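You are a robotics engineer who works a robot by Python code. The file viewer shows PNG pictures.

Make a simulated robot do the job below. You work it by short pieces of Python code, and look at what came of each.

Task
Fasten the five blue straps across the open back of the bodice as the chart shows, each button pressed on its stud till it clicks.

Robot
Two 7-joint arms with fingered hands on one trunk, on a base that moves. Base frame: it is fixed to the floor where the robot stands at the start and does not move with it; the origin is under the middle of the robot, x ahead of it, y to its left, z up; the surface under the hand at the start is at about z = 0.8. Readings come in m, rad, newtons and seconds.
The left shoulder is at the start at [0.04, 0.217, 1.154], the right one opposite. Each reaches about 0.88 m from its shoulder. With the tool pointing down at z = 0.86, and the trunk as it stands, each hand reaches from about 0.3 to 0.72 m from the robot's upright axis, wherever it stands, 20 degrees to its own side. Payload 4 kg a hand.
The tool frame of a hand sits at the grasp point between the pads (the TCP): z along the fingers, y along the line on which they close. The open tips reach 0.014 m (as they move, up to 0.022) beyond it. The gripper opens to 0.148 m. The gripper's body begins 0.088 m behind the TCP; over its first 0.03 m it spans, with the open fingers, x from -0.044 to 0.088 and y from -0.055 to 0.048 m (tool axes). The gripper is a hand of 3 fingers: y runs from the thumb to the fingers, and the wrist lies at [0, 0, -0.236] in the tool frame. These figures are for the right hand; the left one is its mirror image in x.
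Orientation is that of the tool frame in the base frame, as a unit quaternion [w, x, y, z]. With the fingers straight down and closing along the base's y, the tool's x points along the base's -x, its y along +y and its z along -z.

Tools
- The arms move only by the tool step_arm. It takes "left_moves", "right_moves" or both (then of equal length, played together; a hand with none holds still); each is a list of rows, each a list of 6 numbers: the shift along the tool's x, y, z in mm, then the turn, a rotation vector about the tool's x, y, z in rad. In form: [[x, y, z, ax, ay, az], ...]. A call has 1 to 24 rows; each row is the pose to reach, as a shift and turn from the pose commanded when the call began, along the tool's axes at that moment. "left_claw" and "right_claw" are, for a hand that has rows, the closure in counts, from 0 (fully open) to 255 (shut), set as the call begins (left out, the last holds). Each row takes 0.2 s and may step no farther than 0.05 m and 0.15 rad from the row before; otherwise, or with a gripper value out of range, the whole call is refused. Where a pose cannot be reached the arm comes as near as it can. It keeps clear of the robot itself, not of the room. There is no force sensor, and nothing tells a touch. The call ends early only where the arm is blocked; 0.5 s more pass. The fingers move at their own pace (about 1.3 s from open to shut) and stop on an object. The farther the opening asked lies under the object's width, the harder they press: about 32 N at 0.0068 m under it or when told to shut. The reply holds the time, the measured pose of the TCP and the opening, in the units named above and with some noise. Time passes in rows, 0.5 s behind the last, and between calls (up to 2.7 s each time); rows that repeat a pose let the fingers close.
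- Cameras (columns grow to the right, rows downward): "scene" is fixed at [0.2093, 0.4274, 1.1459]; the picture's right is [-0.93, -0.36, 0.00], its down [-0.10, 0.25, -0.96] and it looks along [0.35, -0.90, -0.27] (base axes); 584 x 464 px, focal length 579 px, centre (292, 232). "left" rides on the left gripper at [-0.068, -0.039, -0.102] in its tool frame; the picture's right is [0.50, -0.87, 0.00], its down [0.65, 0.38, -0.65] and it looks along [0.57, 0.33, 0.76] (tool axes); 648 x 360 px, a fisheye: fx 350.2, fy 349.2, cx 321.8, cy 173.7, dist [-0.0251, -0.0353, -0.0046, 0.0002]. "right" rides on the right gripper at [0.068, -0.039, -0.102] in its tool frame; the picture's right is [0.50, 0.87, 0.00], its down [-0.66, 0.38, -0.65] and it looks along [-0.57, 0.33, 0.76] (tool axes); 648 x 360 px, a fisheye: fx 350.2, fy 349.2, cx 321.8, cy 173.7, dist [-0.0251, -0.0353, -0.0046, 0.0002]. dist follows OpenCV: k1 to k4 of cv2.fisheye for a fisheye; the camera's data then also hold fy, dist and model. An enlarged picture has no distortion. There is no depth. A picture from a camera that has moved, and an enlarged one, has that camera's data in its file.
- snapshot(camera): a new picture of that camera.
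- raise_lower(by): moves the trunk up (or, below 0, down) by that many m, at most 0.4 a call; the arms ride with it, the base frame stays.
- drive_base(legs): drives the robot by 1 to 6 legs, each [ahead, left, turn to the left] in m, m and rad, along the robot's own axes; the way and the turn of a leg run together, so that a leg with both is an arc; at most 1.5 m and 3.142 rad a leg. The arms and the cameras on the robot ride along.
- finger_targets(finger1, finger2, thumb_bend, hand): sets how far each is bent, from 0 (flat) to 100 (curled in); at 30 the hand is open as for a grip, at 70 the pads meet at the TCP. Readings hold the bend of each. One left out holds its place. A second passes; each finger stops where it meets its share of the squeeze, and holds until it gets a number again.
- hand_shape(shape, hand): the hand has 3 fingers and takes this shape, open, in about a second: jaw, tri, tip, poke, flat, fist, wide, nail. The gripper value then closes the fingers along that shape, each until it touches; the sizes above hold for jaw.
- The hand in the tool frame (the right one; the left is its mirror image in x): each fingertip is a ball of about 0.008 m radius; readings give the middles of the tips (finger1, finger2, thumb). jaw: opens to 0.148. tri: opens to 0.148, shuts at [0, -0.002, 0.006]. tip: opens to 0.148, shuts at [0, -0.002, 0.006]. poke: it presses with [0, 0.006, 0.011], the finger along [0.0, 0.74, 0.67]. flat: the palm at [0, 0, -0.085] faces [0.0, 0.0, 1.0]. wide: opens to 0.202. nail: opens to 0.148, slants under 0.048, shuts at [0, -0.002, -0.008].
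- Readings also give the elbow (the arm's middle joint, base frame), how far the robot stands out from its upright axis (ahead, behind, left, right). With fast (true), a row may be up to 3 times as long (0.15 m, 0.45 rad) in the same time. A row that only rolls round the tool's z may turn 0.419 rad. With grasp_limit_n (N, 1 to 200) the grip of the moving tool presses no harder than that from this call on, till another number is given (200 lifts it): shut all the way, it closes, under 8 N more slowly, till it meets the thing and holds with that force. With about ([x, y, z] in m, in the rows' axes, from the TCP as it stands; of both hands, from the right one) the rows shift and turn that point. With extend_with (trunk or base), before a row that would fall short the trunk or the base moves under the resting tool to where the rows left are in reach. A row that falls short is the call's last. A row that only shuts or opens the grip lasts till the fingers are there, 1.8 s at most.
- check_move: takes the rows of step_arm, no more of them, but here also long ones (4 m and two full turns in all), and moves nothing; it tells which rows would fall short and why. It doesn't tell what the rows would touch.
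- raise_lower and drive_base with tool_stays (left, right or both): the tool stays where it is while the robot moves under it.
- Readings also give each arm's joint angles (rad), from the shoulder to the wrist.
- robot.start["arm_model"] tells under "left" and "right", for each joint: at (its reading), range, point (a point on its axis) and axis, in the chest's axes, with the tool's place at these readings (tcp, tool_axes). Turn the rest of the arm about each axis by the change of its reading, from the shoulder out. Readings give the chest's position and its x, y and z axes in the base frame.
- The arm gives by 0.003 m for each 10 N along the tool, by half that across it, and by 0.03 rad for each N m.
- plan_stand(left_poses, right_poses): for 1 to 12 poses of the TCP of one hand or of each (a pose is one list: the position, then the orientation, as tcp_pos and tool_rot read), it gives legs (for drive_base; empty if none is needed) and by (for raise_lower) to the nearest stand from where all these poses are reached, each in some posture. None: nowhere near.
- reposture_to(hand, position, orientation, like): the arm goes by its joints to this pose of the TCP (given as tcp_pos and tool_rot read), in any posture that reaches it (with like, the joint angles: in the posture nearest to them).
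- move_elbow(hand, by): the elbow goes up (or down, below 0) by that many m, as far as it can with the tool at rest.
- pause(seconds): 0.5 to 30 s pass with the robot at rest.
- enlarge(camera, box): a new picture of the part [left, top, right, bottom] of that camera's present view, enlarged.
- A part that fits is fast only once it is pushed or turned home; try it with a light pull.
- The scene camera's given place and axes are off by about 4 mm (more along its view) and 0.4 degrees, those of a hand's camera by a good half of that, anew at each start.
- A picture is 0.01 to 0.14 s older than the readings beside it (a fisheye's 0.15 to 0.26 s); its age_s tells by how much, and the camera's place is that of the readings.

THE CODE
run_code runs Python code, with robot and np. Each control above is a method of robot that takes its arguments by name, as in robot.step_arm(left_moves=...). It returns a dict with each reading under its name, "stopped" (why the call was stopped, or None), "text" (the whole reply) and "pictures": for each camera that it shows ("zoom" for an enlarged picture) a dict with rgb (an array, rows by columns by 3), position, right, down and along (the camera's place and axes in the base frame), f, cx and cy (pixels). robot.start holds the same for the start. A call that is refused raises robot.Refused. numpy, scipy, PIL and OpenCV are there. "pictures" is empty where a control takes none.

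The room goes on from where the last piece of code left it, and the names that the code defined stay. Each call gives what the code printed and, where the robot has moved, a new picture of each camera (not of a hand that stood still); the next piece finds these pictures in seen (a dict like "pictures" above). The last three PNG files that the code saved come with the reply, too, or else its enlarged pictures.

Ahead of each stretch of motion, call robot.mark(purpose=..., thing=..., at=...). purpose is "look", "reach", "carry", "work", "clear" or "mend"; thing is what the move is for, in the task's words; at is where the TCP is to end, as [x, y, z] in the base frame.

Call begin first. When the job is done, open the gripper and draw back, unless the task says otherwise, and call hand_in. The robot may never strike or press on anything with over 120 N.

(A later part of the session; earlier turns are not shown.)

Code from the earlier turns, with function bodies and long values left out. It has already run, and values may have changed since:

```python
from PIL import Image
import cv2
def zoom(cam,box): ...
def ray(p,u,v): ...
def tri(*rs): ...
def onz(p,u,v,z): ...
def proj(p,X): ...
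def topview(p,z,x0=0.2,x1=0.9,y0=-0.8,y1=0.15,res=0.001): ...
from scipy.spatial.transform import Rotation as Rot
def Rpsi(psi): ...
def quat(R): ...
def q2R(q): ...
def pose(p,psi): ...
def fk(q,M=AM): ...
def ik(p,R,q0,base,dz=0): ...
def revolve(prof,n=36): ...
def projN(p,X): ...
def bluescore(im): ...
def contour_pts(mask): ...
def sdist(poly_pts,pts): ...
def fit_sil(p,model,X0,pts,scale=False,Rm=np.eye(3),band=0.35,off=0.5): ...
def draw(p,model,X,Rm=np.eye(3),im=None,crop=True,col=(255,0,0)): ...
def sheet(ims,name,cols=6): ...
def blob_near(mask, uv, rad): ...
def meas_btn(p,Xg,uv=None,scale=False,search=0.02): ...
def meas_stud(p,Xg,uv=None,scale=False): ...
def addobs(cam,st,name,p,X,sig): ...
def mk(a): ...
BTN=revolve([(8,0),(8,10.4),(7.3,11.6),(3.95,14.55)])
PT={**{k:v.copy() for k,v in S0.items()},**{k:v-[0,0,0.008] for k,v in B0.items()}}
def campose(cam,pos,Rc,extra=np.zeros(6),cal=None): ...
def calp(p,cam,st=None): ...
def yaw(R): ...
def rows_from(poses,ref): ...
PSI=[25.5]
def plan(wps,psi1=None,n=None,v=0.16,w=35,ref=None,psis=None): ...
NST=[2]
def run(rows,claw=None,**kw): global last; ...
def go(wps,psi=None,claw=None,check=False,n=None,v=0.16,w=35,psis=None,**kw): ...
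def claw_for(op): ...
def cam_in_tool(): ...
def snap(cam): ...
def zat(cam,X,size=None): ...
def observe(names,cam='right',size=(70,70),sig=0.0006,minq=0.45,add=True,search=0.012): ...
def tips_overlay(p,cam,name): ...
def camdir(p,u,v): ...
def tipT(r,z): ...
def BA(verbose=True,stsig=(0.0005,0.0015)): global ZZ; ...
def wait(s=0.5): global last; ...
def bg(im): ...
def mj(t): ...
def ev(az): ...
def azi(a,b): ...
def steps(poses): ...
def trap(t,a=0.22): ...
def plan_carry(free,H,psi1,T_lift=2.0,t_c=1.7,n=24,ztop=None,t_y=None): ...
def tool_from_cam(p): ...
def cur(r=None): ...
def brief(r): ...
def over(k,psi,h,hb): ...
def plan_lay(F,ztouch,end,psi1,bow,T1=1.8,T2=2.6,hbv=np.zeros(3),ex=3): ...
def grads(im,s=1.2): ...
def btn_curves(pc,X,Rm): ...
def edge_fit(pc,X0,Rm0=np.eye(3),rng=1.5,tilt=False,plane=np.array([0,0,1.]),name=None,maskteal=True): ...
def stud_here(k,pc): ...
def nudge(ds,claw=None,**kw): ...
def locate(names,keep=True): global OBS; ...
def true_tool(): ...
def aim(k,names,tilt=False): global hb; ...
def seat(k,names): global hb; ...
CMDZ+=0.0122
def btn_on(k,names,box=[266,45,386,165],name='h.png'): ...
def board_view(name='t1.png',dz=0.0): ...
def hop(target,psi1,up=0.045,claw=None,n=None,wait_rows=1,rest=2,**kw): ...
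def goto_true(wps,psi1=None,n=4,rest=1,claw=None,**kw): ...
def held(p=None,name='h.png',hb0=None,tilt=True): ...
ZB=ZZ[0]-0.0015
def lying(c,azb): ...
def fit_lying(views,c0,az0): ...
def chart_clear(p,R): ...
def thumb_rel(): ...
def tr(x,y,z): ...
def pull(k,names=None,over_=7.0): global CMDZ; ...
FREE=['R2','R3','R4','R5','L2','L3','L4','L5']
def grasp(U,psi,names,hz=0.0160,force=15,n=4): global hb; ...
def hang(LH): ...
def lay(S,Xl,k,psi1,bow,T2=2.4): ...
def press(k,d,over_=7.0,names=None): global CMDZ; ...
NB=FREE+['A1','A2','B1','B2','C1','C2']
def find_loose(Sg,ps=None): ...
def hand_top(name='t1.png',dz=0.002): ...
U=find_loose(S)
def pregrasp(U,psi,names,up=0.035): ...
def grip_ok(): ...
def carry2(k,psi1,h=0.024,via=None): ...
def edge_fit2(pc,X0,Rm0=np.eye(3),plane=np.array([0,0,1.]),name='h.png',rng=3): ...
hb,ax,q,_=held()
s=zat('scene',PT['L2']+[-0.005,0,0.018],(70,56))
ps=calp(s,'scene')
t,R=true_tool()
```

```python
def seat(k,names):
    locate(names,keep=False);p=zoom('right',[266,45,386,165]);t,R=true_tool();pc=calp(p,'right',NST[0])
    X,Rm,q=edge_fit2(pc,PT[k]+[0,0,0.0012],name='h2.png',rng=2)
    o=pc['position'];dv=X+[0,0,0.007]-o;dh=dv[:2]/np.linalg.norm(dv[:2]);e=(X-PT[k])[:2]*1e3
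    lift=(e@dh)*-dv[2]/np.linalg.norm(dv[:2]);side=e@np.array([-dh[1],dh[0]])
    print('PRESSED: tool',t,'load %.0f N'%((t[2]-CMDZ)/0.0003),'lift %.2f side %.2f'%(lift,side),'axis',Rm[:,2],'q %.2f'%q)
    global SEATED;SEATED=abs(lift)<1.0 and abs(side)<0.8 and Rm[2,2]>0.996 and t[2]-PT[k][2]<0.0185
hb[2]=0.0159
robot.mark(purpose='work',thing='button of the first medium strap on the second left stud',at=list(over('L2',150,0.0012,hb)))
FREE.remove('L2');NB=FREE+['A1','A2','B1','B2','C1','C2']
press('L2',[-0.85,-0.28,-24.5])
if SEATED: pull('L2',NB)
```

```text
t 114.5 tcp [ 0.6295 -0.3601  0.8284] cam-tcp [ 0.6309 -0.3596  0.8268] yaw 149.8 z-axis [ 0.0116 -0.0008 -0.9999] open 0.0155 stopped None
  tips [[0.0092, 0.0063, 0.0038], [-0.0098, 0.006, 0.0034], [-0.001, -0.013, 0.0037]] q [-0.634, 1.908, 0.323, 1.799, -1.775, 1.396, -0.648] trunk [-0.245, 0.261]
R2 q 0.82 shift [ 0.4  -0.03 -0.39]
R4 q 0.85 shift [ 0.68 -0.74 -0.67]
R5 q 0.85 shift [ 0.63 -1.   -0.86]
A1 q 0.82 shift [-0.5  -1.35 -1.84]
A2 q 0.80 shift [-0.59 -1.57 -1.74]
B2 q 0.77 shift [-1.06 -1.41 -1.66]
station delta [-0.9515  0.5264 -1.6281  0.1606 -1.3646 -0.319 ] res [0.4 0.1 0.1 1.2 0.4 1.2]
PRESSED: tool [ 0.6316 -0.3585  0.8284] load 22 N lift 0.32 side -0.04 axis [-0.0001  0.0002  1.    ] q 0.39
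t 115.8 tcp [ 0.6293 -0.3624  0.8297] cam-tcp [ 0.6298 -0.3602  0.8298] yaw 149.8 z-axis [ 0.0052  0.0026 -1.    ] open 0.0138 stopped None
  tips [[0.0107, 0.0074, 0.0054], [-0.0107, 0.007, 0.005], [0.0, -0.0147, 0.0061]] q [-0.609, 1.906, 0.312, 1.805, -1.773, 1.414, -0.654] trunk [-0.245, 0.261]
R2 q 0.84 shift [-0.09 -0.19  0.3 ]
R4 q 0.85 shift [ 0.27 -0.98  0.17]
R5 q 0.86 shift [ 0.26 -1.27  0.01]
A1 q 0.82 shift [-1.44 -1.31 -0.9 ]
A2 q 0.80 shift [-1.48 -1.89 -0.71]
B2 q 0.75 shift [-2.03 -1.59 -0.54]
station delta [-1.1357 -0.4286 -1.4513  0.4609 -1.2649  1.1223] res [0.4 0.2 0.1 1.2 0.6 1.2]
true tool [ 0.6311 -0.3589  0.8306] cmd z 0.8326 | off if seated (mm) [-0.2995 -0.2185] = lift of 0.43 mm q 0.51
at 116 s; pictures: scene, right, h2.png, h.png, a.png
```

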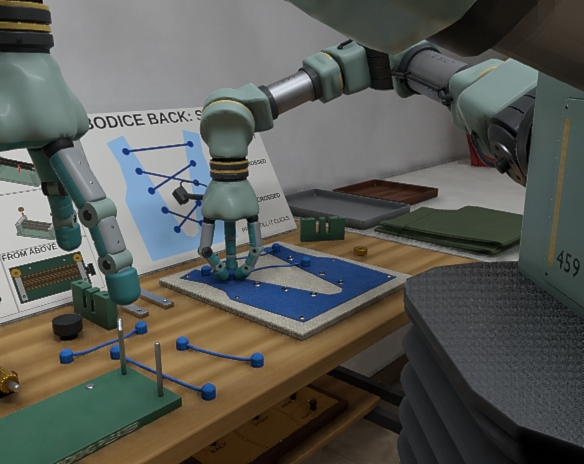

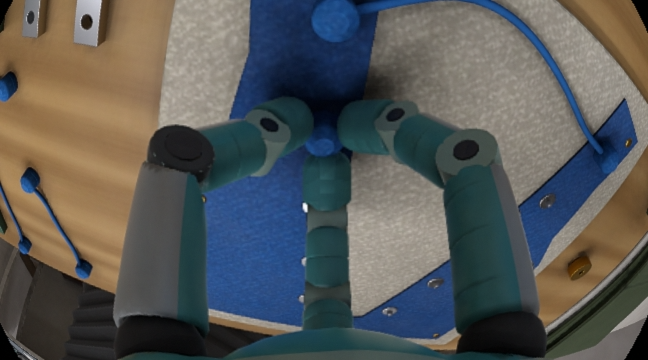

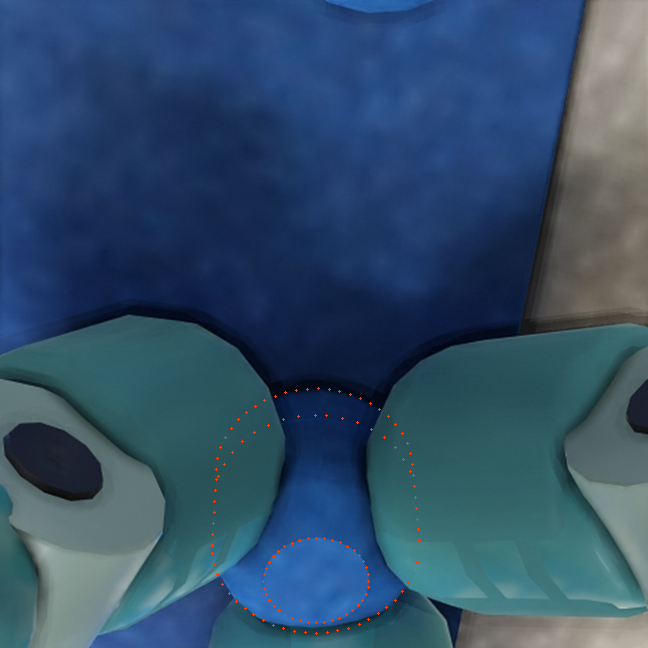

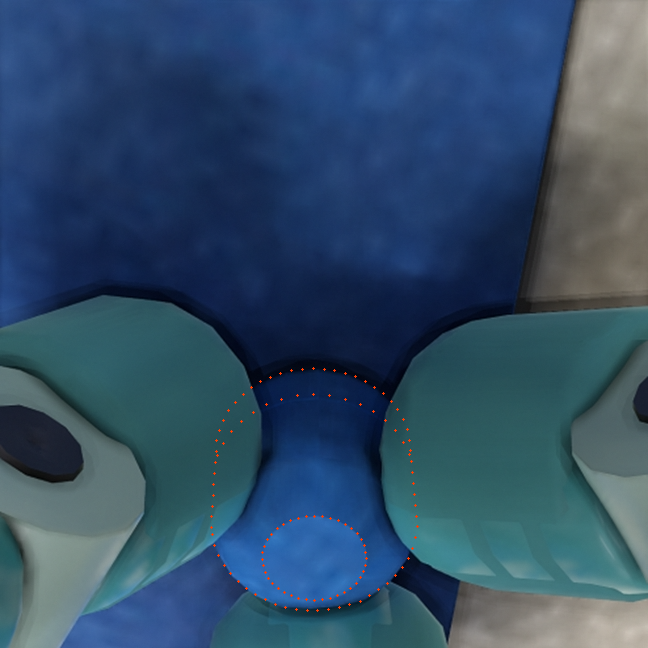

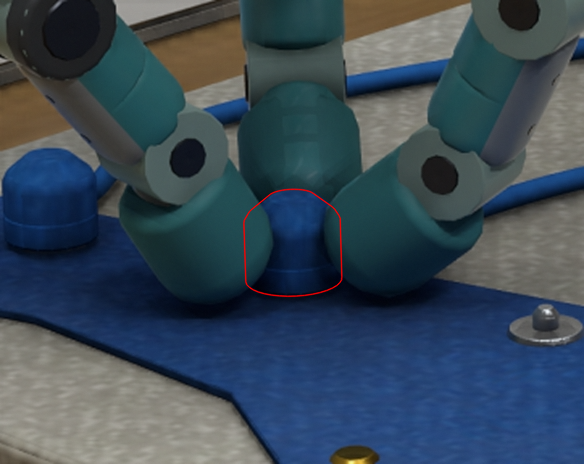

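```python
r=nudge([[0,0,2],[0,0,4],[0,0,5],[0,0,5],[0,0,5]],claw=255,grasp_limit_n=2);CMDZ+=0.005
btn_on('L2',NB)
s=zat('scene',PT['L2']+[0,0,0.008],(60,48));Image.fromarray(draw(calp(s,'scene'),BTN,PT['L2']+[0,0,0.0012],crop=False)).save('a.png')
```

```text
t 116.9 tcp [ 0.6297 -0.3603  0.8369] cam-tcp [ 0.6297 -0.3609  0.8385] yaw 149.9 z-axis [ 0.0057  0.0038 -1.    ] open 0.0117 stopped None
  tips [[0.0101, 0.0045, 0.0047], [-0.0106, 0.0052, 0.0053], [0.0011, -0.0134, 0.0048]] q [-0.592, 1.909, 0.307, 1.805, -1.77, 1.428, -0.663] trunk [-0.245, 0.261]
R2 q 0.84 shift [-0.1  -1.5   1.63]
R4 q 0.86 shift [-0.06 -2.39  1.5 ]
R5 q 0.86 shift [-0.21 -2.7   1.42]
A1 q 0.82 shift [-2.31 -1.25 -0.02]
A2 q 0.80 shift [-2.64 -2.28  0.61]
B2 q 0.77 shift [-3.05 -1.66  0.85]
C2 q 0.87 shift [-2.29 -0.96 -0.71]
station delta [-2.5985 -0.992  -0.4798  2.7235 -0.4407  2.1137] res [0.3 0.1 0.2 1.4 0.6 1.1 0.6]
true tool [ 0.6311 -0.3582  0.838 ] cmd z 0.8376 | off if seated (mm) [-0.3518 -0.0912] = lift of 0.54 mm q 0.41
at 117 s; pictures: scene, right, h.png, a.png
```

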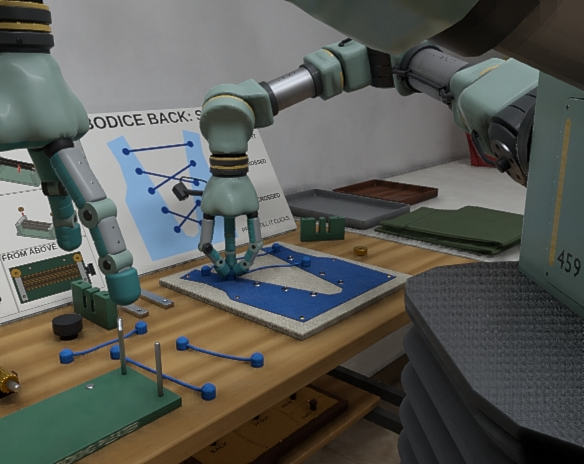

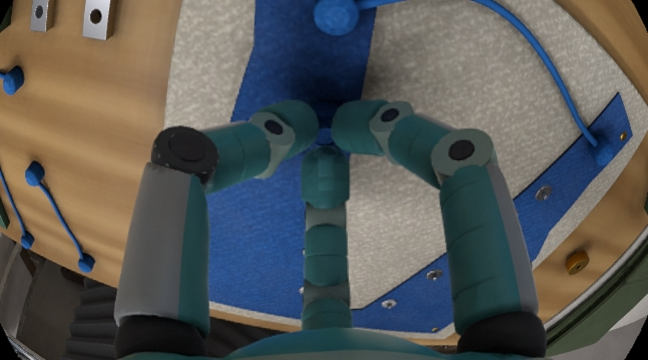

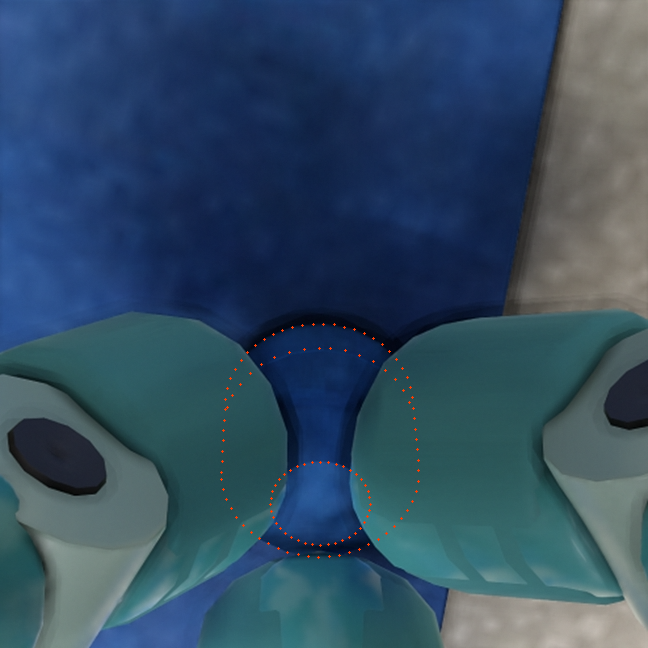

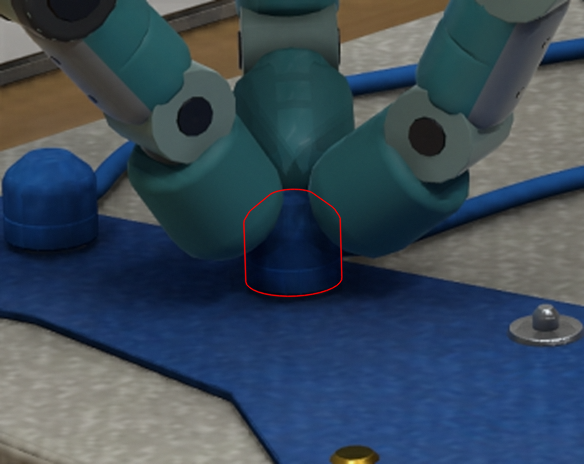

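```python
U=PT['B1'].copy()
robot.mark(purpose='reach',thing='button of the second medium strap',at=list(U+[0,0,0.016]))
U2=pregrasp(U,76,['A1','A2','B2','C1','C2']+FREE,up=0.03)
s=board_view(dz=0.001);Image.fromarray(s['rgb']).save('a.png')
```

```text
steps (np.float64(0.03078184320579751), np.float64(0.11935712862517879)) 19
t 121.7 tcp [ 0.6524 -0.0958  0.841 ] cam-tcp [ 0.6532 -0.0955  0.8407] yaw 75.9 z-axis [-0.0067 -0.003  -1.    ] open 0.0316 stopped None
  tips [[0.02, 0.0123, 0.0058], [-0.0199, 0.0122, 0.0062], [0.0007, -0.0244, 0.0064]] q [-1.089, 2.515, 0.756, 1.614, -1.508, 1.271, 1.056] trunk [-0.245, 0.261]
A1 q 0.80 shift [ 0.38  1.21 -0.06]
A2 q 0.82 shift [0.1  1.11 0.03]
station delta [ 0.8872 -0.8624 -0.2582  0.6279 -0.1352  0.3289] res [0.2 0.2]
button [ 0.6527 -0.0966  0.7981] q 0.87 was [ 0.653  -0.0963  0.7981] tool [ 0.6526 -0.0966  0.8403]
at 122 s; pictures: scene, right, b.png, t1.png, a.png
```

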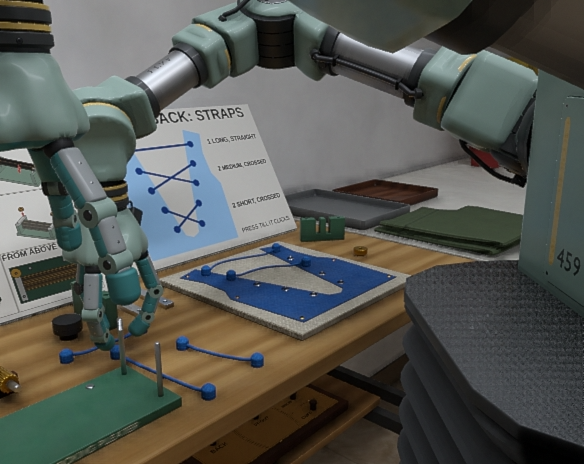

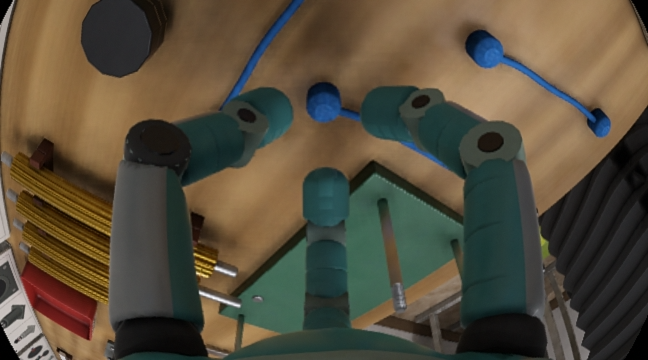

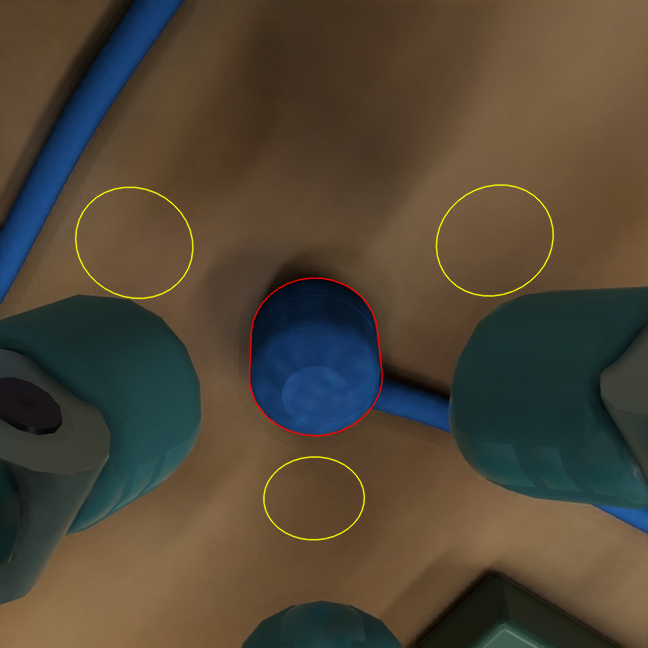

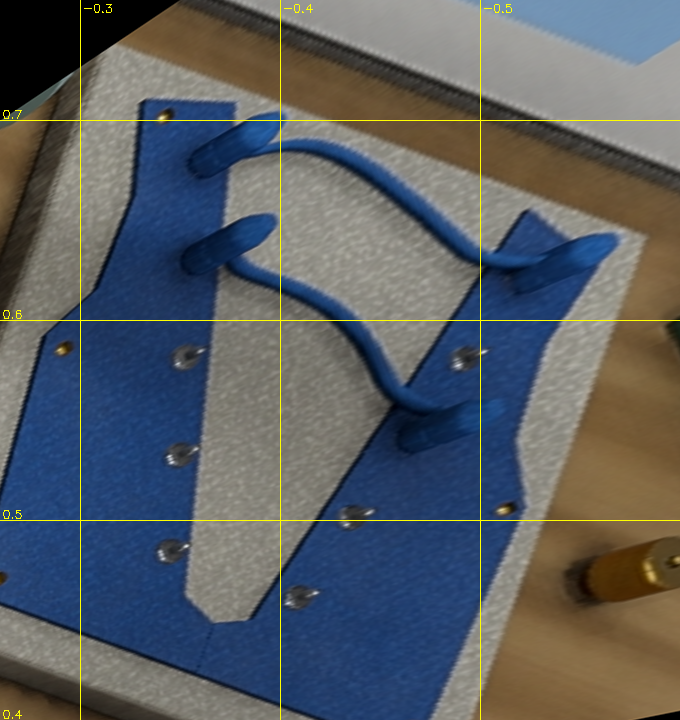

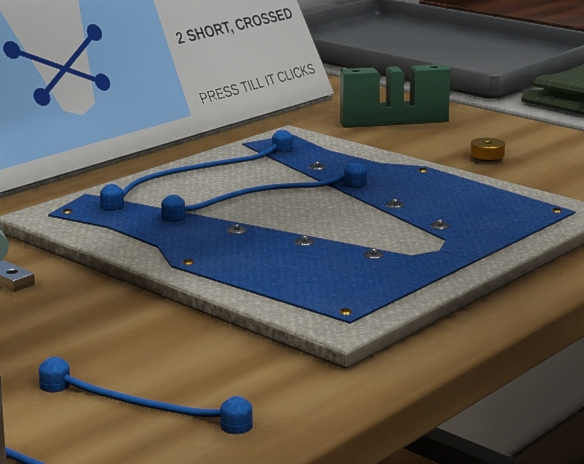

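```python
def grasp(U,psi,names,hz=0.0158,n=4):
    global hb
    G=np.array(U)+[0,0,hz]
    goto_true([G],psi,n=n,rest=1)
    nudge([[0,0,0]]*5,claw=247,grasp_limit_n=200)
    try: locate(names,keep=False)
    except Exception as e: print('no locate')
    t,R=true_tool();hb=R.T@(np.array(U)-t);print('expected',hb*1e3)
    hb[:2]=0;hb[2]=np.clip(hb[2],0.0158,0.0172)
    hb,ax,q,_=held();print('held',hb*1e3,ax,'q %.2f'%q)
    s=zat('scene',np.array(U)+[0,0,0.008],(60,48));Image.fromarray(s['rgb']).save('a.png')
grasp(U2,76,['A1','A2','B2','C1','C2']);grip_ok()
```

```text
steps (np.float64(0.008382730184142187), np.float64(0.002522877743099988))
t 123.1 tcp [ 0.6534 -0.0956  0.816 ] cam-tcp [ 0.6519 -0.0965  0.814 ] yaw 76.0 z-axis [-0.0005 -0.002  -1.    ] open 0.032 stopped None
  tips [[0.02, 0.0123, 0.0058], [-0.0199, 0.0122, 0.0062], [0.0007, -0.0244, 0.0064]] q [-1.136, 2.519, 0.747, 1.618, -1.527, 1.206, 1.098] trunk [-0.245, 0.261]
t 124.6 tcp [ 0.6527 -0.0966  0.8147] cam-tcp [ 0.6523 -0.0953  0.814 ] yaw 75.9 z-axis [-0.0006  0.0002 -1.    ] open 0.0151 stopped None
  tips [[0.011, 0.0071, 0.004], [-0.0098, 0.0064, 0.0043], [-0.0006, -0.0115, 0.0042]] q [-1.136, 2.519, 0.745, 1.618, -1.527, 1.204, 1.1] trunk [-0.245, 0.261]
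A1 q 0.80 shift [-0.38  0.82  0.4 ]
A2 q 0.82 shift [-0.22  0.66  0.45]
station delta [-0.1558 -0.8689 -0.3308  0.382  -0.3669  0.5399] res [0.2 0.2]
expected [ 0.4495 -0.1255 15.5905]
held [-0.8604  2.2585 15.8   ] [-0.0112 -0.0267  0.9996] q 0.41
tip radii [13.0924 11.7047 11.5156] ok True
at 125 s; pictures: scene, right, h.png, a.png
```

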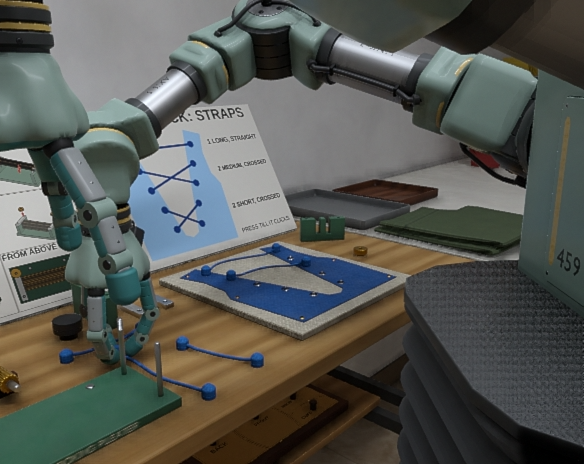

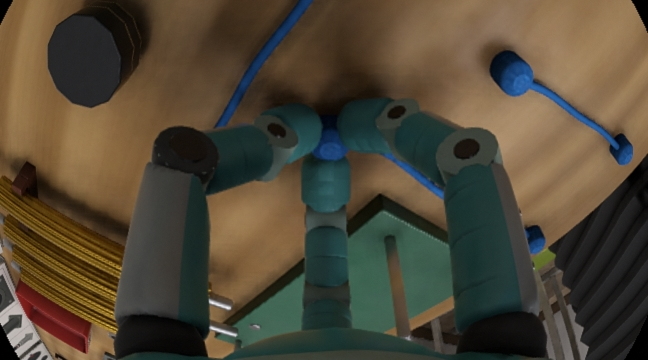

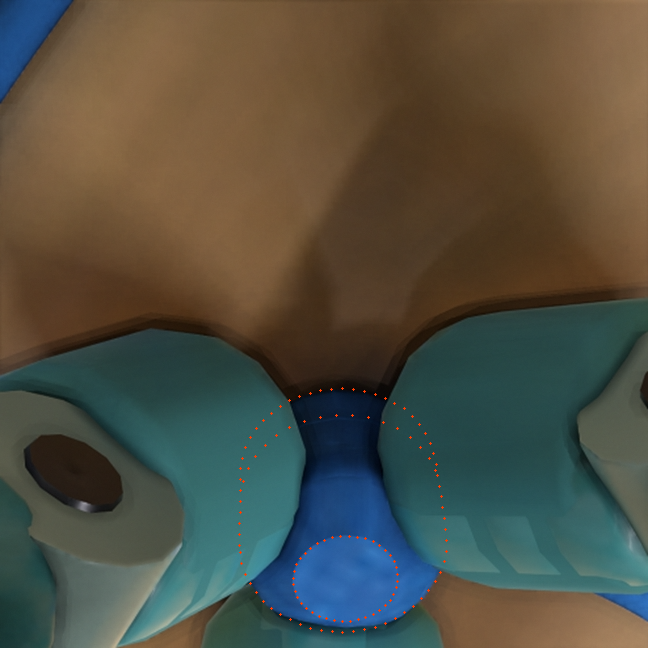

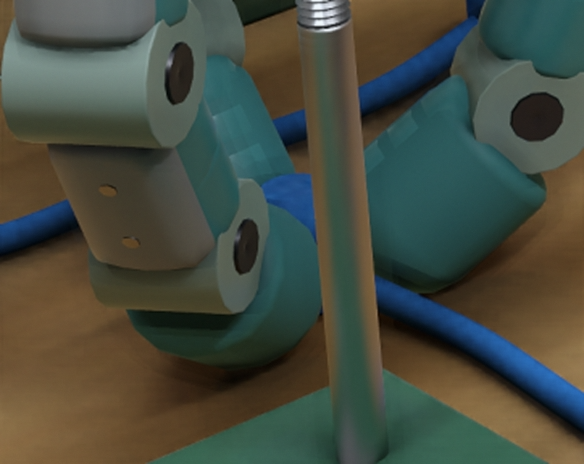

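```python
hb=np.array([-0.0004,0.002,0.0152])
S=np.array([0.508,-0.389,ZB]);LH=0.1545
psi1=82;H=S+[0,0,LH+0.022]-Rpsi(psi1)@hb
poses=plan_carry(PT['B2'],H,psi1,T_lift=2.0,t_c=1.7,ztop=1.008);print(H,steps(poses))
rows=rows_from(poses,cur());ck=robot.check_move(right_moves=rows)['text'];print(ck)
if 'every row is in reach' in ck:
    robot.mark(purpose='carry',thing='second medium strap',at=list(over('R2',85,0.0012,hb)))
    r=run(rows);PSI[0]=psi1
    Image.fromarray(zoom('scene',[200,150,370,320])['rgb']).save('a.png')
    hb,ax,q,_=held();print(hb*1e3,ax,q)
```

```text
[ 0.5099 -0.3897  1.002 ] (np.float64(0.039266162725887295), np.float64(0.007735790017624076))
every row is in reach
right fingertips at the last pose, as now bent (base frame): [[0.503, -0.401, 0.997], [0.507, -0.38, 0.997], [0.522, -0.392, 0.997]]
t 129.8 tcp [ 0.5122 -0.3899  1.002 ] cam-tcp [ 0.5124 -0.3896  1.0018] yaw 82.2 z-axis [ 0.0039 -0.0039 -1.    ] open 0.015 stopped None
  tips [[0.0121, 0.0055, 0.0039], [-0.0098, 0.0064, 0.0043], [-0.0006, -0.0115, 0.0042]] q [0.511, 1.799, -0.101, 2.08, -2.03, 2.302, 0.223] trunk [-0.245, 0.261]
[-0.1837  1.7077 15.2   ] [-0.007  -0.0285  0.9996] 0.41377441148203714
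at 130 s; pictures: scene, right, a.png, h.png
```

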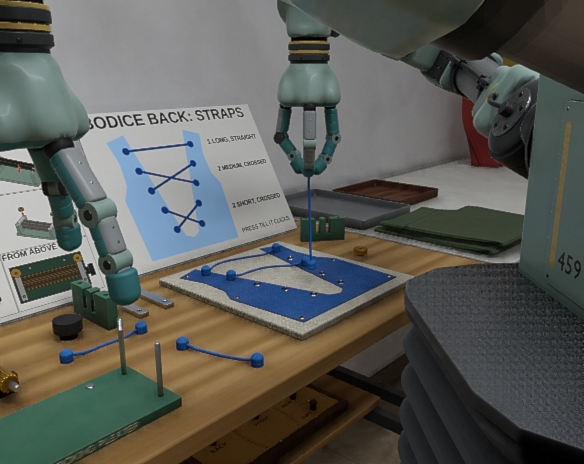

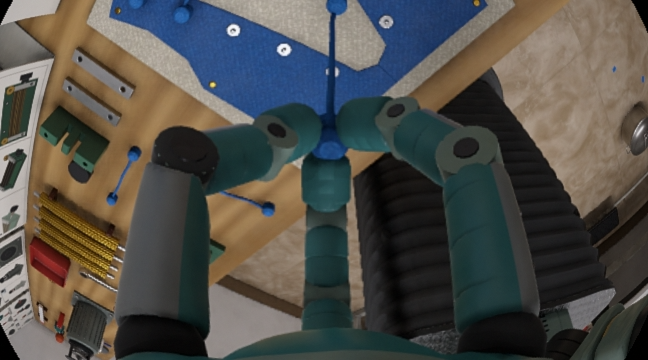

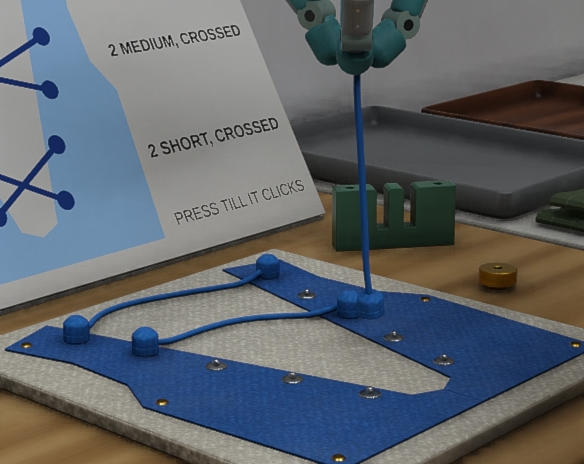

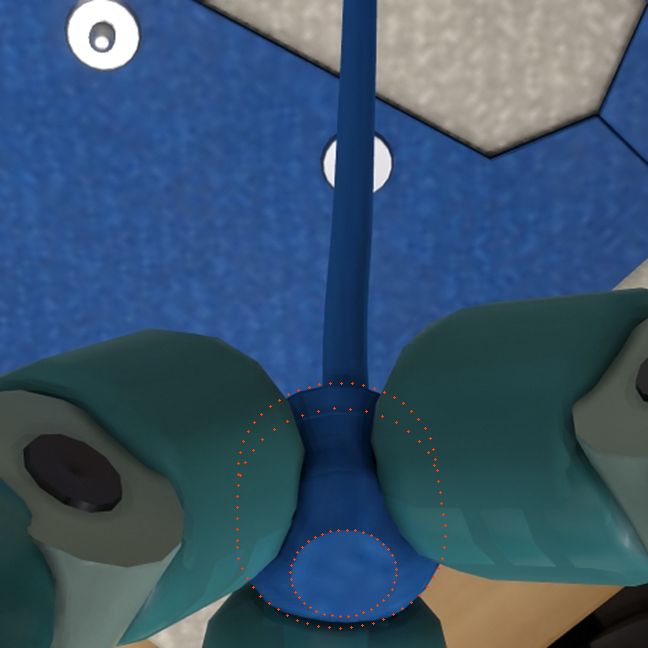

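```python
NST[0]+=1
def hang(LH):
    locate(FREE,keep=False);t,R=true_tool();Xg=t+R@hb-[0,0,LH]
    ps=calp(zat('scene',Xg+[0,0,0.007],(60,48)),'scene');pc=calp(zat('right',Xg+[0,0,0.007],(90,90)),'right',NST[0])
    Image.fromarray(draw(ps,BTN,Xg,crop=False)).save('a.png');Image.fromarray(draw(pc,BTN,Xg,crop=False)).save('b.png')
    print('plumb',Xg);return Xg,ps,pc
Xg,ps,pc=hang(LH)
```

```text
R5 q 0.89 shift [-0.16  0.89  0.2 ]
L3 q 0.89 shift [0.02 0.81 0.3 ]
L4 q 0.71 shift [-0.14  0.76  0.29]
station delta [ 0.1266 -0.6409 -0.1065  0.6816  0.441  -0.3134] res [0.2 0.3 0.4]
plumb [ 0.5104 -0.3898  0.8313]
at 132 s; pictures: a.png, b.png
```

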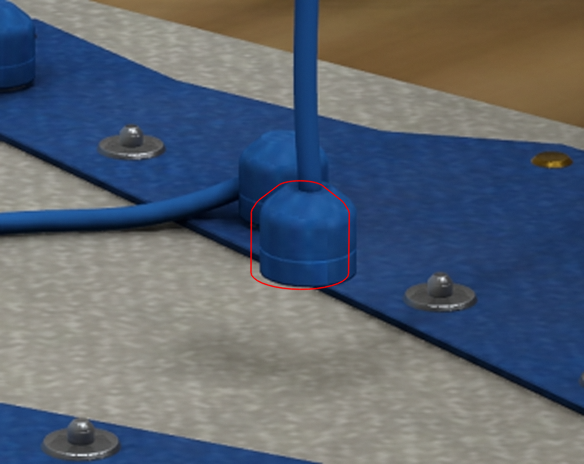

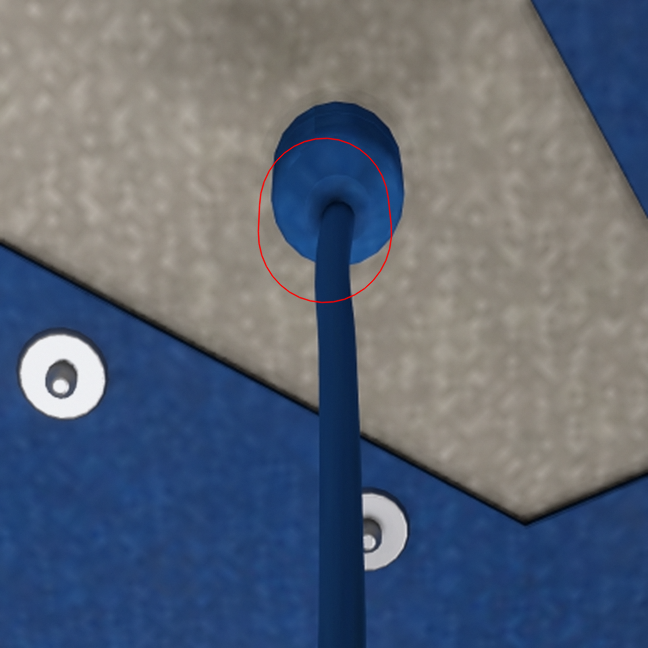

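```python
from scipy.optimize import brentq
def lay2(S,zl,k,psi1,side,L,h=0.024,T1=0.8,T2=2.4,excess=0.010,check=False):
    """side: +1 bulges to the left of S->stud, -1 to the right"""
    ref=true_tool();t,R=ref;y0=PSI[0];B0=t+R@hb;top=np.r_[S[:2],B0[2]-(zl-S[2])-0.001]
    K=PT[k];ch=np.linalg.norm((K-S)[:2]);Lc=max(L-excess,ch*1.002);ph=brentq(lambda p:np.sin(p)/p-ch/Lc,1e-3,2.5);rad=Lc/(2*ph)
    a0=np.radians(azi(S,K))+side*ph
    def C(s):
        a=a0-side*s/rad
        return S[:2]+side*rad*np.array([np.sin(a0)-np.sin(a),np.cos(a)-np.cos(a0)])
    H0=top[2]-S[2];he=K[2]+h-S[2]
    def Hh(s):
        h1=np.sqrt(max(H0**2-min(s,0.9*H0)**2,0))-0.15*s;h2=he+(Lc-s)*1.03;w=0.006
        return -w*np.log(np.exp(-h1/w)+np.exp(-h2/w))
    e0=H0-Hh(0);e1=he-Hh(Lc)
    poses=[];n1=int(round(T1/0.2));n2=int(round(T2/0.2));tilt=Rot.from_matrix(R@Rpsi(yaw(R)).T).as_rotvec()
    for i in range(1,n1+n2+1):
        if i<=n1: p=B0+(top-B0)*(0.5-0.5*np.cos(np.pi*i/n1));a=0
        else:
            a=0.5-0.5*np.cos(np.pi*(i-n1)/n2);p=np.r_[C(a*Lc),S[2]+Hh(a*Lc)+e0*(1-a)+e1*a]
        Ri=Rot.from_rotvec(tilt*(1-i/(n1+n2))).as_matrix()@Rpsi(y0+(psi1-y0)*trap(i/(n1+n2)));poses.append((p-Ri@hb,Ri))
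    print('half angle %.0f, exit az %.0f'%(np.degrees(ph),(np.degrees(a0-2*side*ph)+180)%360))
    poses+=[poses[-1]]*3;print(steps(poses),len(poses))
    if check:
        for p,Ri in poses: print(p,round(np.linalg.norm(p+Ri@hb-S)*1e3))
        return
    run(rows_from(poses,ref));PSI[0]=psi1
lay2(S,0.8305,'R2',85,+1,0.1525,check=True)
```

```text
half angle 46, exit az 79
(np.float64(0.026435126822405668), np.float64(0.0042168806291272495)) 19
[ 0.5116 -0.3901  0.9979] 172
[ 0.5108 -0.3898  0.9904] 165
[ 0.51   -0.3895  0.9829] 157
[ 0.5096 -0.3893  0.9798] 154
[ 0.512  -0.3897  0.9793] 154
[ 0.519  -0.3913  0.9773] 152
[ 0.5297 -0.3949  0.9719] 148
[ 0.5428 -0.4016  0.9602] 139
[ 0.5565 -0.412   0.9434] 129
[ 0.5685 -0.4259  0.9245] 121
[ 0.5775 -0.442   0.9056] 117
[ 0.5827 -0.4584  0.8879] 118
[ 0.5845 -0.473   0.8726] 122
[ 0.5842 -0.4843  0.8609] 126
[ 0.5833 -0.4914  0.8534] 129
[ 0.5829 -0.4938  0.851 ] 130
[ 0.5829 -0.4938  0.851 ] 130
[ 0.5829 -0.4938  0.851 ] 130
[ 0.5829 -0.4938  0.851 ] 130
at 132 s; pictures: none, as the robot has not moved
```

```python
def lay2(S,zl,k,psi1,side,L,h=0.024,T1=0.8,T2=2.4,excess=0.010,check=False,slope=1.2):
    ref=true_tool();t,R=ref;y0=PSI[0];B0=t+R@hb;top=np.r_[S[:2],B0[2]-(zl-S[2])-0.001]
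    K=PT[k];ch=np.linalg.norm((K-S)[:2]);Lc=max(L-excess,ch*1.002);ph=brentq(lambda p:np.sin(p)/p-ch/Lc,1e-3,2.5);rad=Lc/(2*ph)
    a0=np.radians(azi(S,K))+side*ph
    def C(s):
        a=a0-side*s/rad
        return S[:2]+side*rad*np.array([np.sin(a0)-np.sin(a),np.cos(a)-np.cos(a0)])
    H0=top[2]-S[2];he=K[2]+h-S[2]
    def Hh(s):
        h1=np.sqrt(max(H0**2-min(s,0.9*H0)**2,0))-0.12*s;h2=he+(Lc-s)*slope;w=0.006
        return -w*np.log(np.exp(-h1/w)+np.exp(-h2/w))
    e0=H0-Hh(0);e1=he-Hh(Lc)
    poses=[];n1=int(round(T1/0.2));n2=int(round(T2/0.2));tilt=Rot.from_matrix(R@Rpsi(yaw(R)).T).as_rotvec()
    for i in range(1,n1+n2+1):
        if i<=n1: p=B0+(top-B0)*(0.5-0.5*np.cos(np.pi*i/n1));a=0
        else:
            a=0.5-0.5*np.cos(np.pi*(i-n1)/n2);p=np.r_[C(a*Lc),S[2]+Hh(a*Lc)+e0*(1-a)+e1*a]
        Ri=Rot.from_rotvec(tilt*(1-i/(n1+n2))).as_matrix()@Rpsi(y0+(psi1-y0)*trap(i/(n1+n2)));poses.append((p-Ri@hb,Ri))
    print('half angle %.0f, exit az %.0f'%(np.degrees(ph),(np.degrees(a0-2*side*ph)+180)%360))
    poses+=[poses[-1]]*3;print(steps(poses),len(poses))
    if check:
        for p,Ri in poses: print(p,round(np.linalg.norm(p+Ri@hb-S)*1e3))
        return
    run(rows_from(poses,ref));PSI[0]=psi1
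lay2(S,0.8305,'R2',88,+1,0.1525)
NB=FREE+['A1','A2','C1','C2']
d=aim('R2',NB);hand_top()
s=zat('scene',PT['R2']+[0,0.02,0.012],(90,72));ps=calp(s,'scene');t,R=true_tool()
Image.fromarray(draw(ps,BTN,t+R@hb,crop=False)).save('a.png')
```

```text
half angle 46, exit az 79
(np.float64(0.028584541646587778), np.float64(0.00840134486363406)) 19
t 136.1 tcp [ 0.5822 -0.4929  0.8512] cam-tcp [ 0.5827 -0.4932  0.8497] yaw 87.7 z-axis [ 0.0012  0.008  -1.    ] open 0.0149 stopped None
  tips [[0.0108, 0.0055, 0.0035], [-0.0098, 0.0044, 0.0036], [-0.0006, -0.0115, 0.0042]] q [0.625, 1.805, -0.799, 1.772, -1.902, 1.641, 0.023] trunk [-0.245, 0.261]
R2 q 0.73 shift [-0.2  -0.44 -0.16]
R4 q 0.87 shift [-0.23 -0.62 -0.36]
R5 q 0.79 shift [-0.27 -0.63 -0.39]
L3 q 0.86 shift [-0.49 -0.35 -0.38]
L4 q 0.86 shift [-0.49 -0.43 -0.34]
C1 q 0.61 shift [-0.93  0.18  0.  ]
station delta [-0.4316  0.4684 -0.2544  0.3501 -0.1494  1.9443] res [0.2 0.2 0.  0.2 0.1 0.2]
held [-0.2501  1.7304 15.2   ] axis [ 0.0013 -0.0141  0.9999] q 0.43 | true tool [ 0.583  -0.4928  0.8502] | stud here [ 0.5812 -0.4934  0.8118] q 0.76 map [ 0.5812 -0.4934  0.8118]
to stud (mm) [ -0.0989  -0.9463 -23.2331]
at 136 s; pictures: scene, right, h.png, t1.png, a.png
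```

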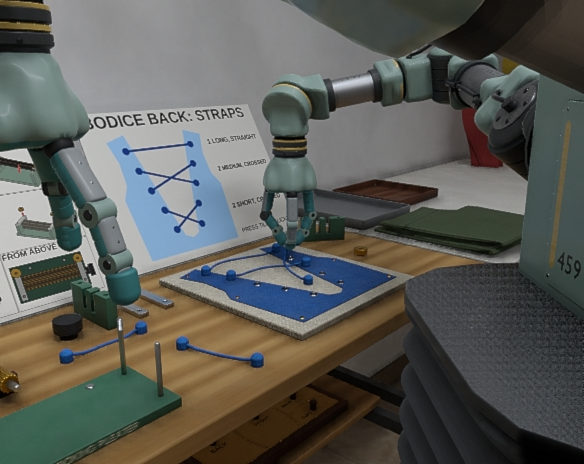

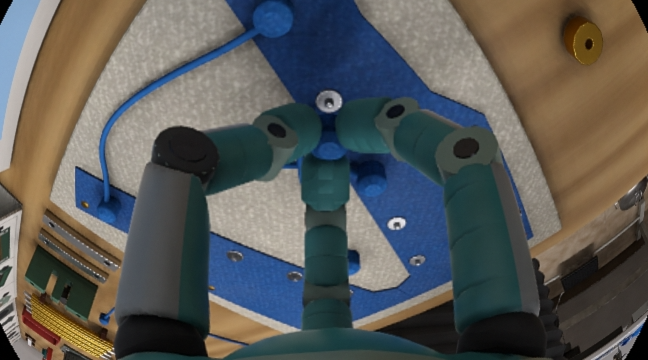

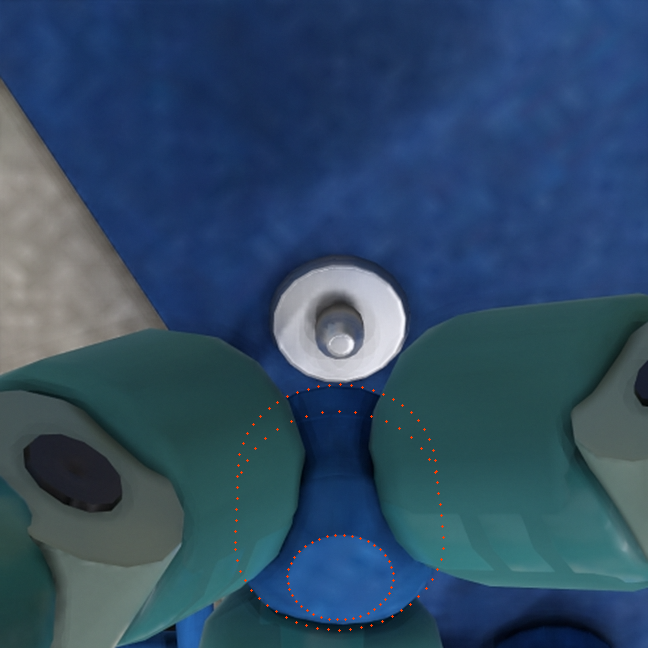

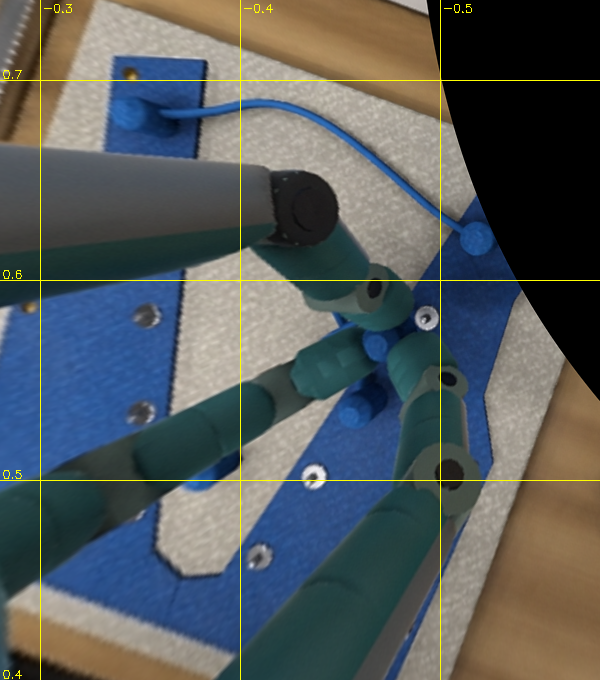

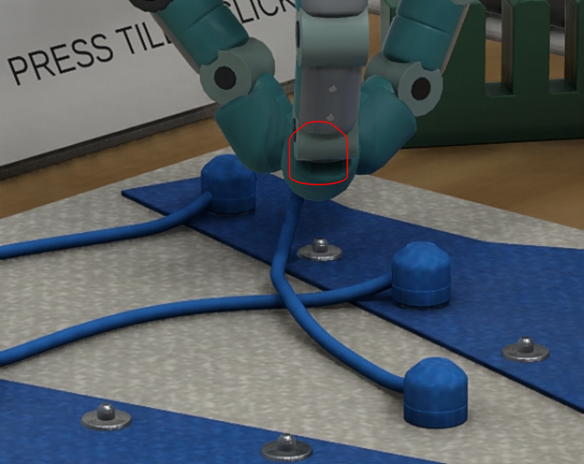

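```python
def pull(k,names=None,over_=7.0):
    global CMDZ
    e=over_+4.2
    r=nudge([[0,0,over_*0.6],[0,0,over_],[0,0,over_+2.3],[0,0,e],[0,0,e],[0,0,e]],claw=255,grasp_limit_n=4);CMDZ+=e*1e-3
    btn_on(k,names or [n for n in NB if n!=k])
    s=zat('scene',PT[k]+[0,0,0.008],(60,48));Image.fromarray(draw(calp(s,'scene'),BTN,PT[k]+[0,0,0.0012],crop=False)).save('a.png')
robot.mark(purpose='work',thing='button of the second medium strap on the second right stud',at=list(over('R2',88,0.0012,hb)))
FREE.remove('R2');NB=FREE+['A1','A2','C1','C2']
press('R2',d,names=NB)
if SEATED: pull('R2',NB)
```

```text
t 138.0 tcp [ 0.5816 -0.4951  0.8282] cam-tcp [ 0.5836 -0.4936  0.8271] yaw 87.7 z-axis [ 0.0063  0.0048 -1.    ] open 0.0152 stopped None
  tips [[0.0108, 0.0055, 0.0035], [-0.0098, 0.0044, 0.0036], [-0.0006, -0.0115, 0.0042]] q [0.621, 1.791, -0.862, 1.77, -1.892, 1.552, 0.059] trunk [-0.245, 0.261]
R4 q 0.82 shift [ 0.79  0.05 -0.73]
R5 q 0.76 shift [ 0.67  0.1  -0.77]
L3 q 0.86 shift [ 0.76 -0.16 -0.52]
L4 q 0.86 shift [ 0.75 -0.02 -0.58]
C1 q 0.63 shift [ 0.17 -0.18 -0.61]
station delta [ 0.8774  0.5782 -0.3603 -0.3384 -0.6721  0.9737] res [0.2 0.  0.1 0.2 0.2]
PRESSED: tool [ 0.5828 -0.4937  0.8278] load 22 N lift -0.00 side 0.01 axis [ 0.0008 -0.0027  1.    ] q 0.43
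t 139.3 tcp [ 0.5808 -0.494   0.8323] cam-tcp [ 0.5817 -0.4941  0.8309] yaw 87.6 z-axis [-0.0009  0.0062 -1.    ] open 0.0124 stopped None
  tips [[0.0121, 0.007, 0.0059], [-0.0116, 0.0055, 0.005], [-0.0002, -0.0134, 0.0053]] q [0.618, 1.794, -0.848, 1.772, -1.892, 1.573, 0.051] trunk [-0.245, 0.261]
R4 q 0.84 shift [-0.92 -0.19  0.69]
R5 q 0.76 shift [-0.79 -0.22  0.75]
L3 q 0.87 shift [-1.06  0.06  0.43]
L4 q 0.86 shift [-1.01 -0.07  0.59]
C1 q 0.64 shift [-0.88  0.23  0.22]
station delta [-0.8497 -0.6471  0.0961  0.2678 -0.5224 -0.7079] res [0.1 0.1 0.1 0.2 0.1]
true tool [ 0.5827 -0.4941  0.8303] cmd z 0.8324 | off if seated (mm) [-0.0977  0.0642] = lift of 0.14 mm q 0.48
at 139 s; pictures: scene, right, h2.png, h.png, a.png
```

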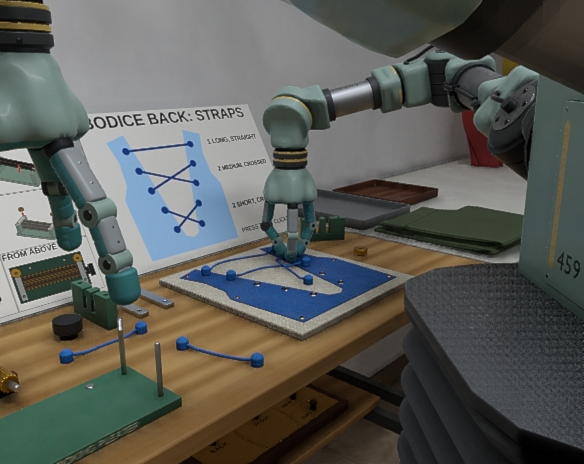

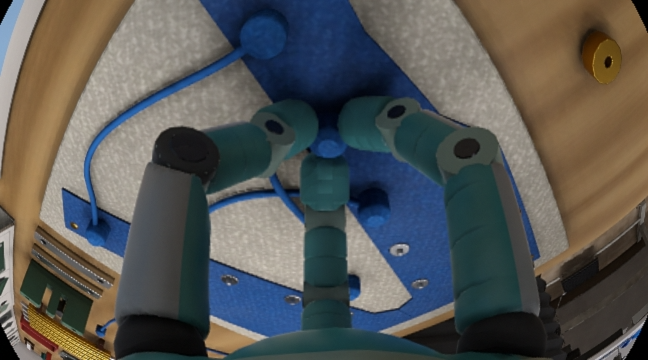

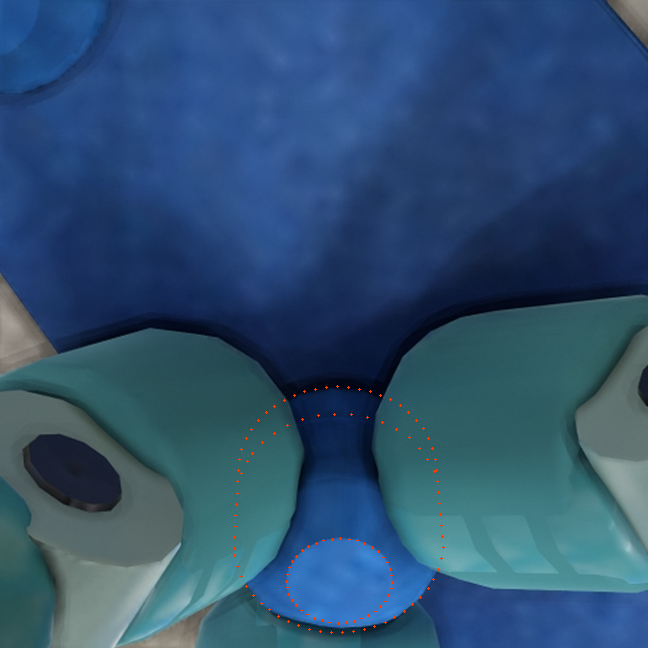

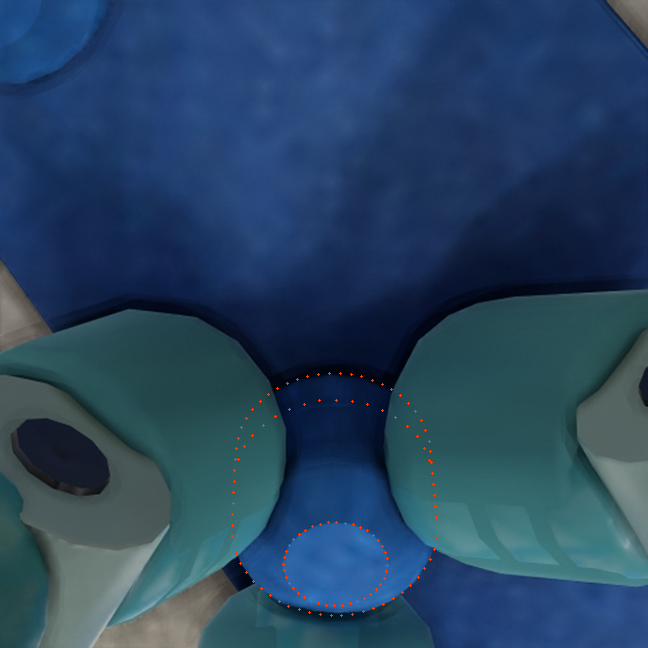

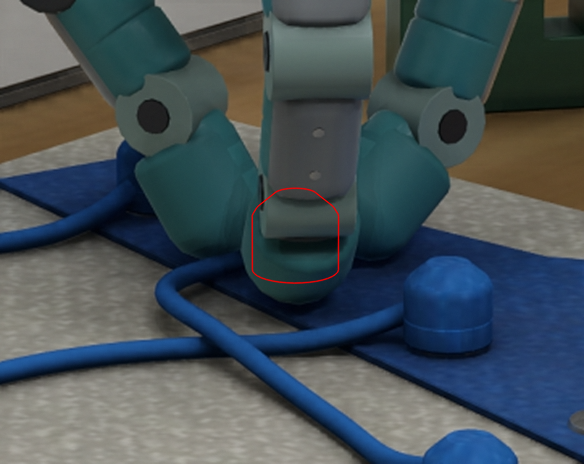

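```python
U=find_loose(S);s=board_view(dz=0.001);Image.fromarray(s['rgb']).save('b.png')
```

```text
loose [ 0.5093 -0.3898  0.8103] q 0.93
at 139 s; pictures: a.png, t1.png, b.png
```

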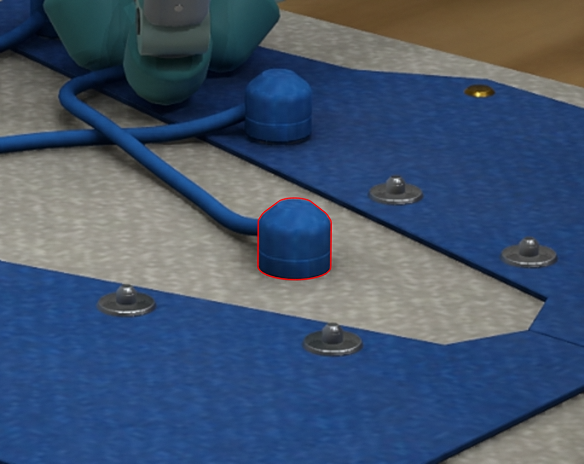

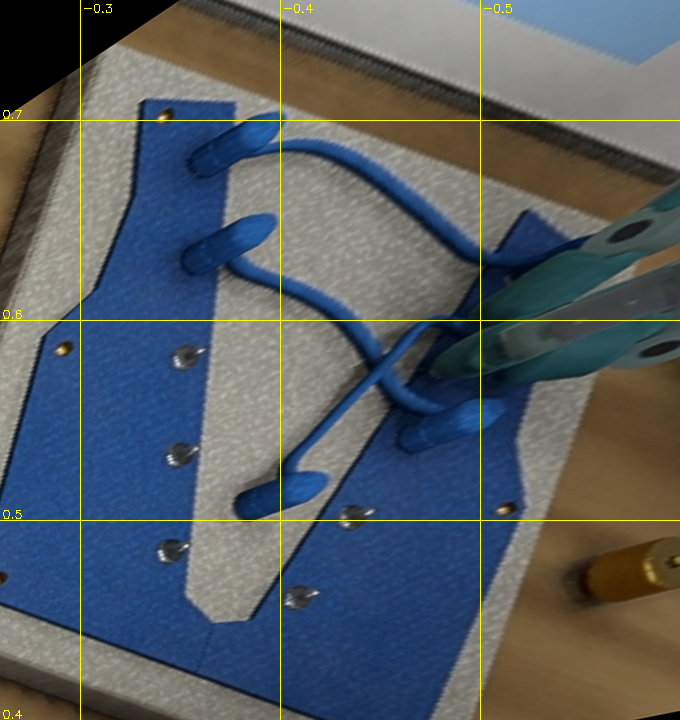

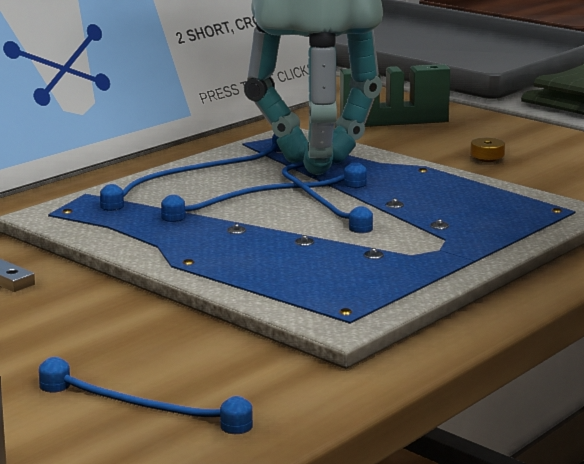

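```python
robot.mark(purpose='reach',thing='second button of the second medium strap',at=list(U+[0,0,0.016]))
U2=pregrasp(U,112,NB)
```

```text
steps (np.float64(0.03019999733247922), np.float64(0.08177415399982593)) 12
t 142.5 tcp [ 0.508  -0.3901  0.8566] cam-tcp [ 0.5092 -0.3894  0.8569] yaw 112.1 z-axis [ 0.0041 -0.004  -1.    ] open 0.0321 stopped None
  tips [[0.0206, 0.0115, 0.006], [-0.0215, 0.0121, 0.006], [0.0, -0.024, 0.0062]] q [0.641, 1.81, -0.738, 2.231, -1.976, 1.662, 0.054] trunk [-0.245, 0.261]
R4 q 0.84 shift [-0.85  0.7   0.39]
L3 q 0.80 shift [-1.04  0.57  0.25]
L5 q 0.65 shift [-0.69  0.25  0.55]
A1 q 0.80 shift [-0.98  0.17  0.13]
station delta [-0.0214 -0.9226 -0.839  -0.125  -0.2615 -0.2789] res [0.1 0.3 0.3 0.2]
button [ 0.5097 -0.3906  0.8103] q 0.87 was [ 0.5093 -0.3898  0.8103] tool [ 0.5102 -0.3902  0.8569]
at 143 s; pictures: scene, right, b.png
```

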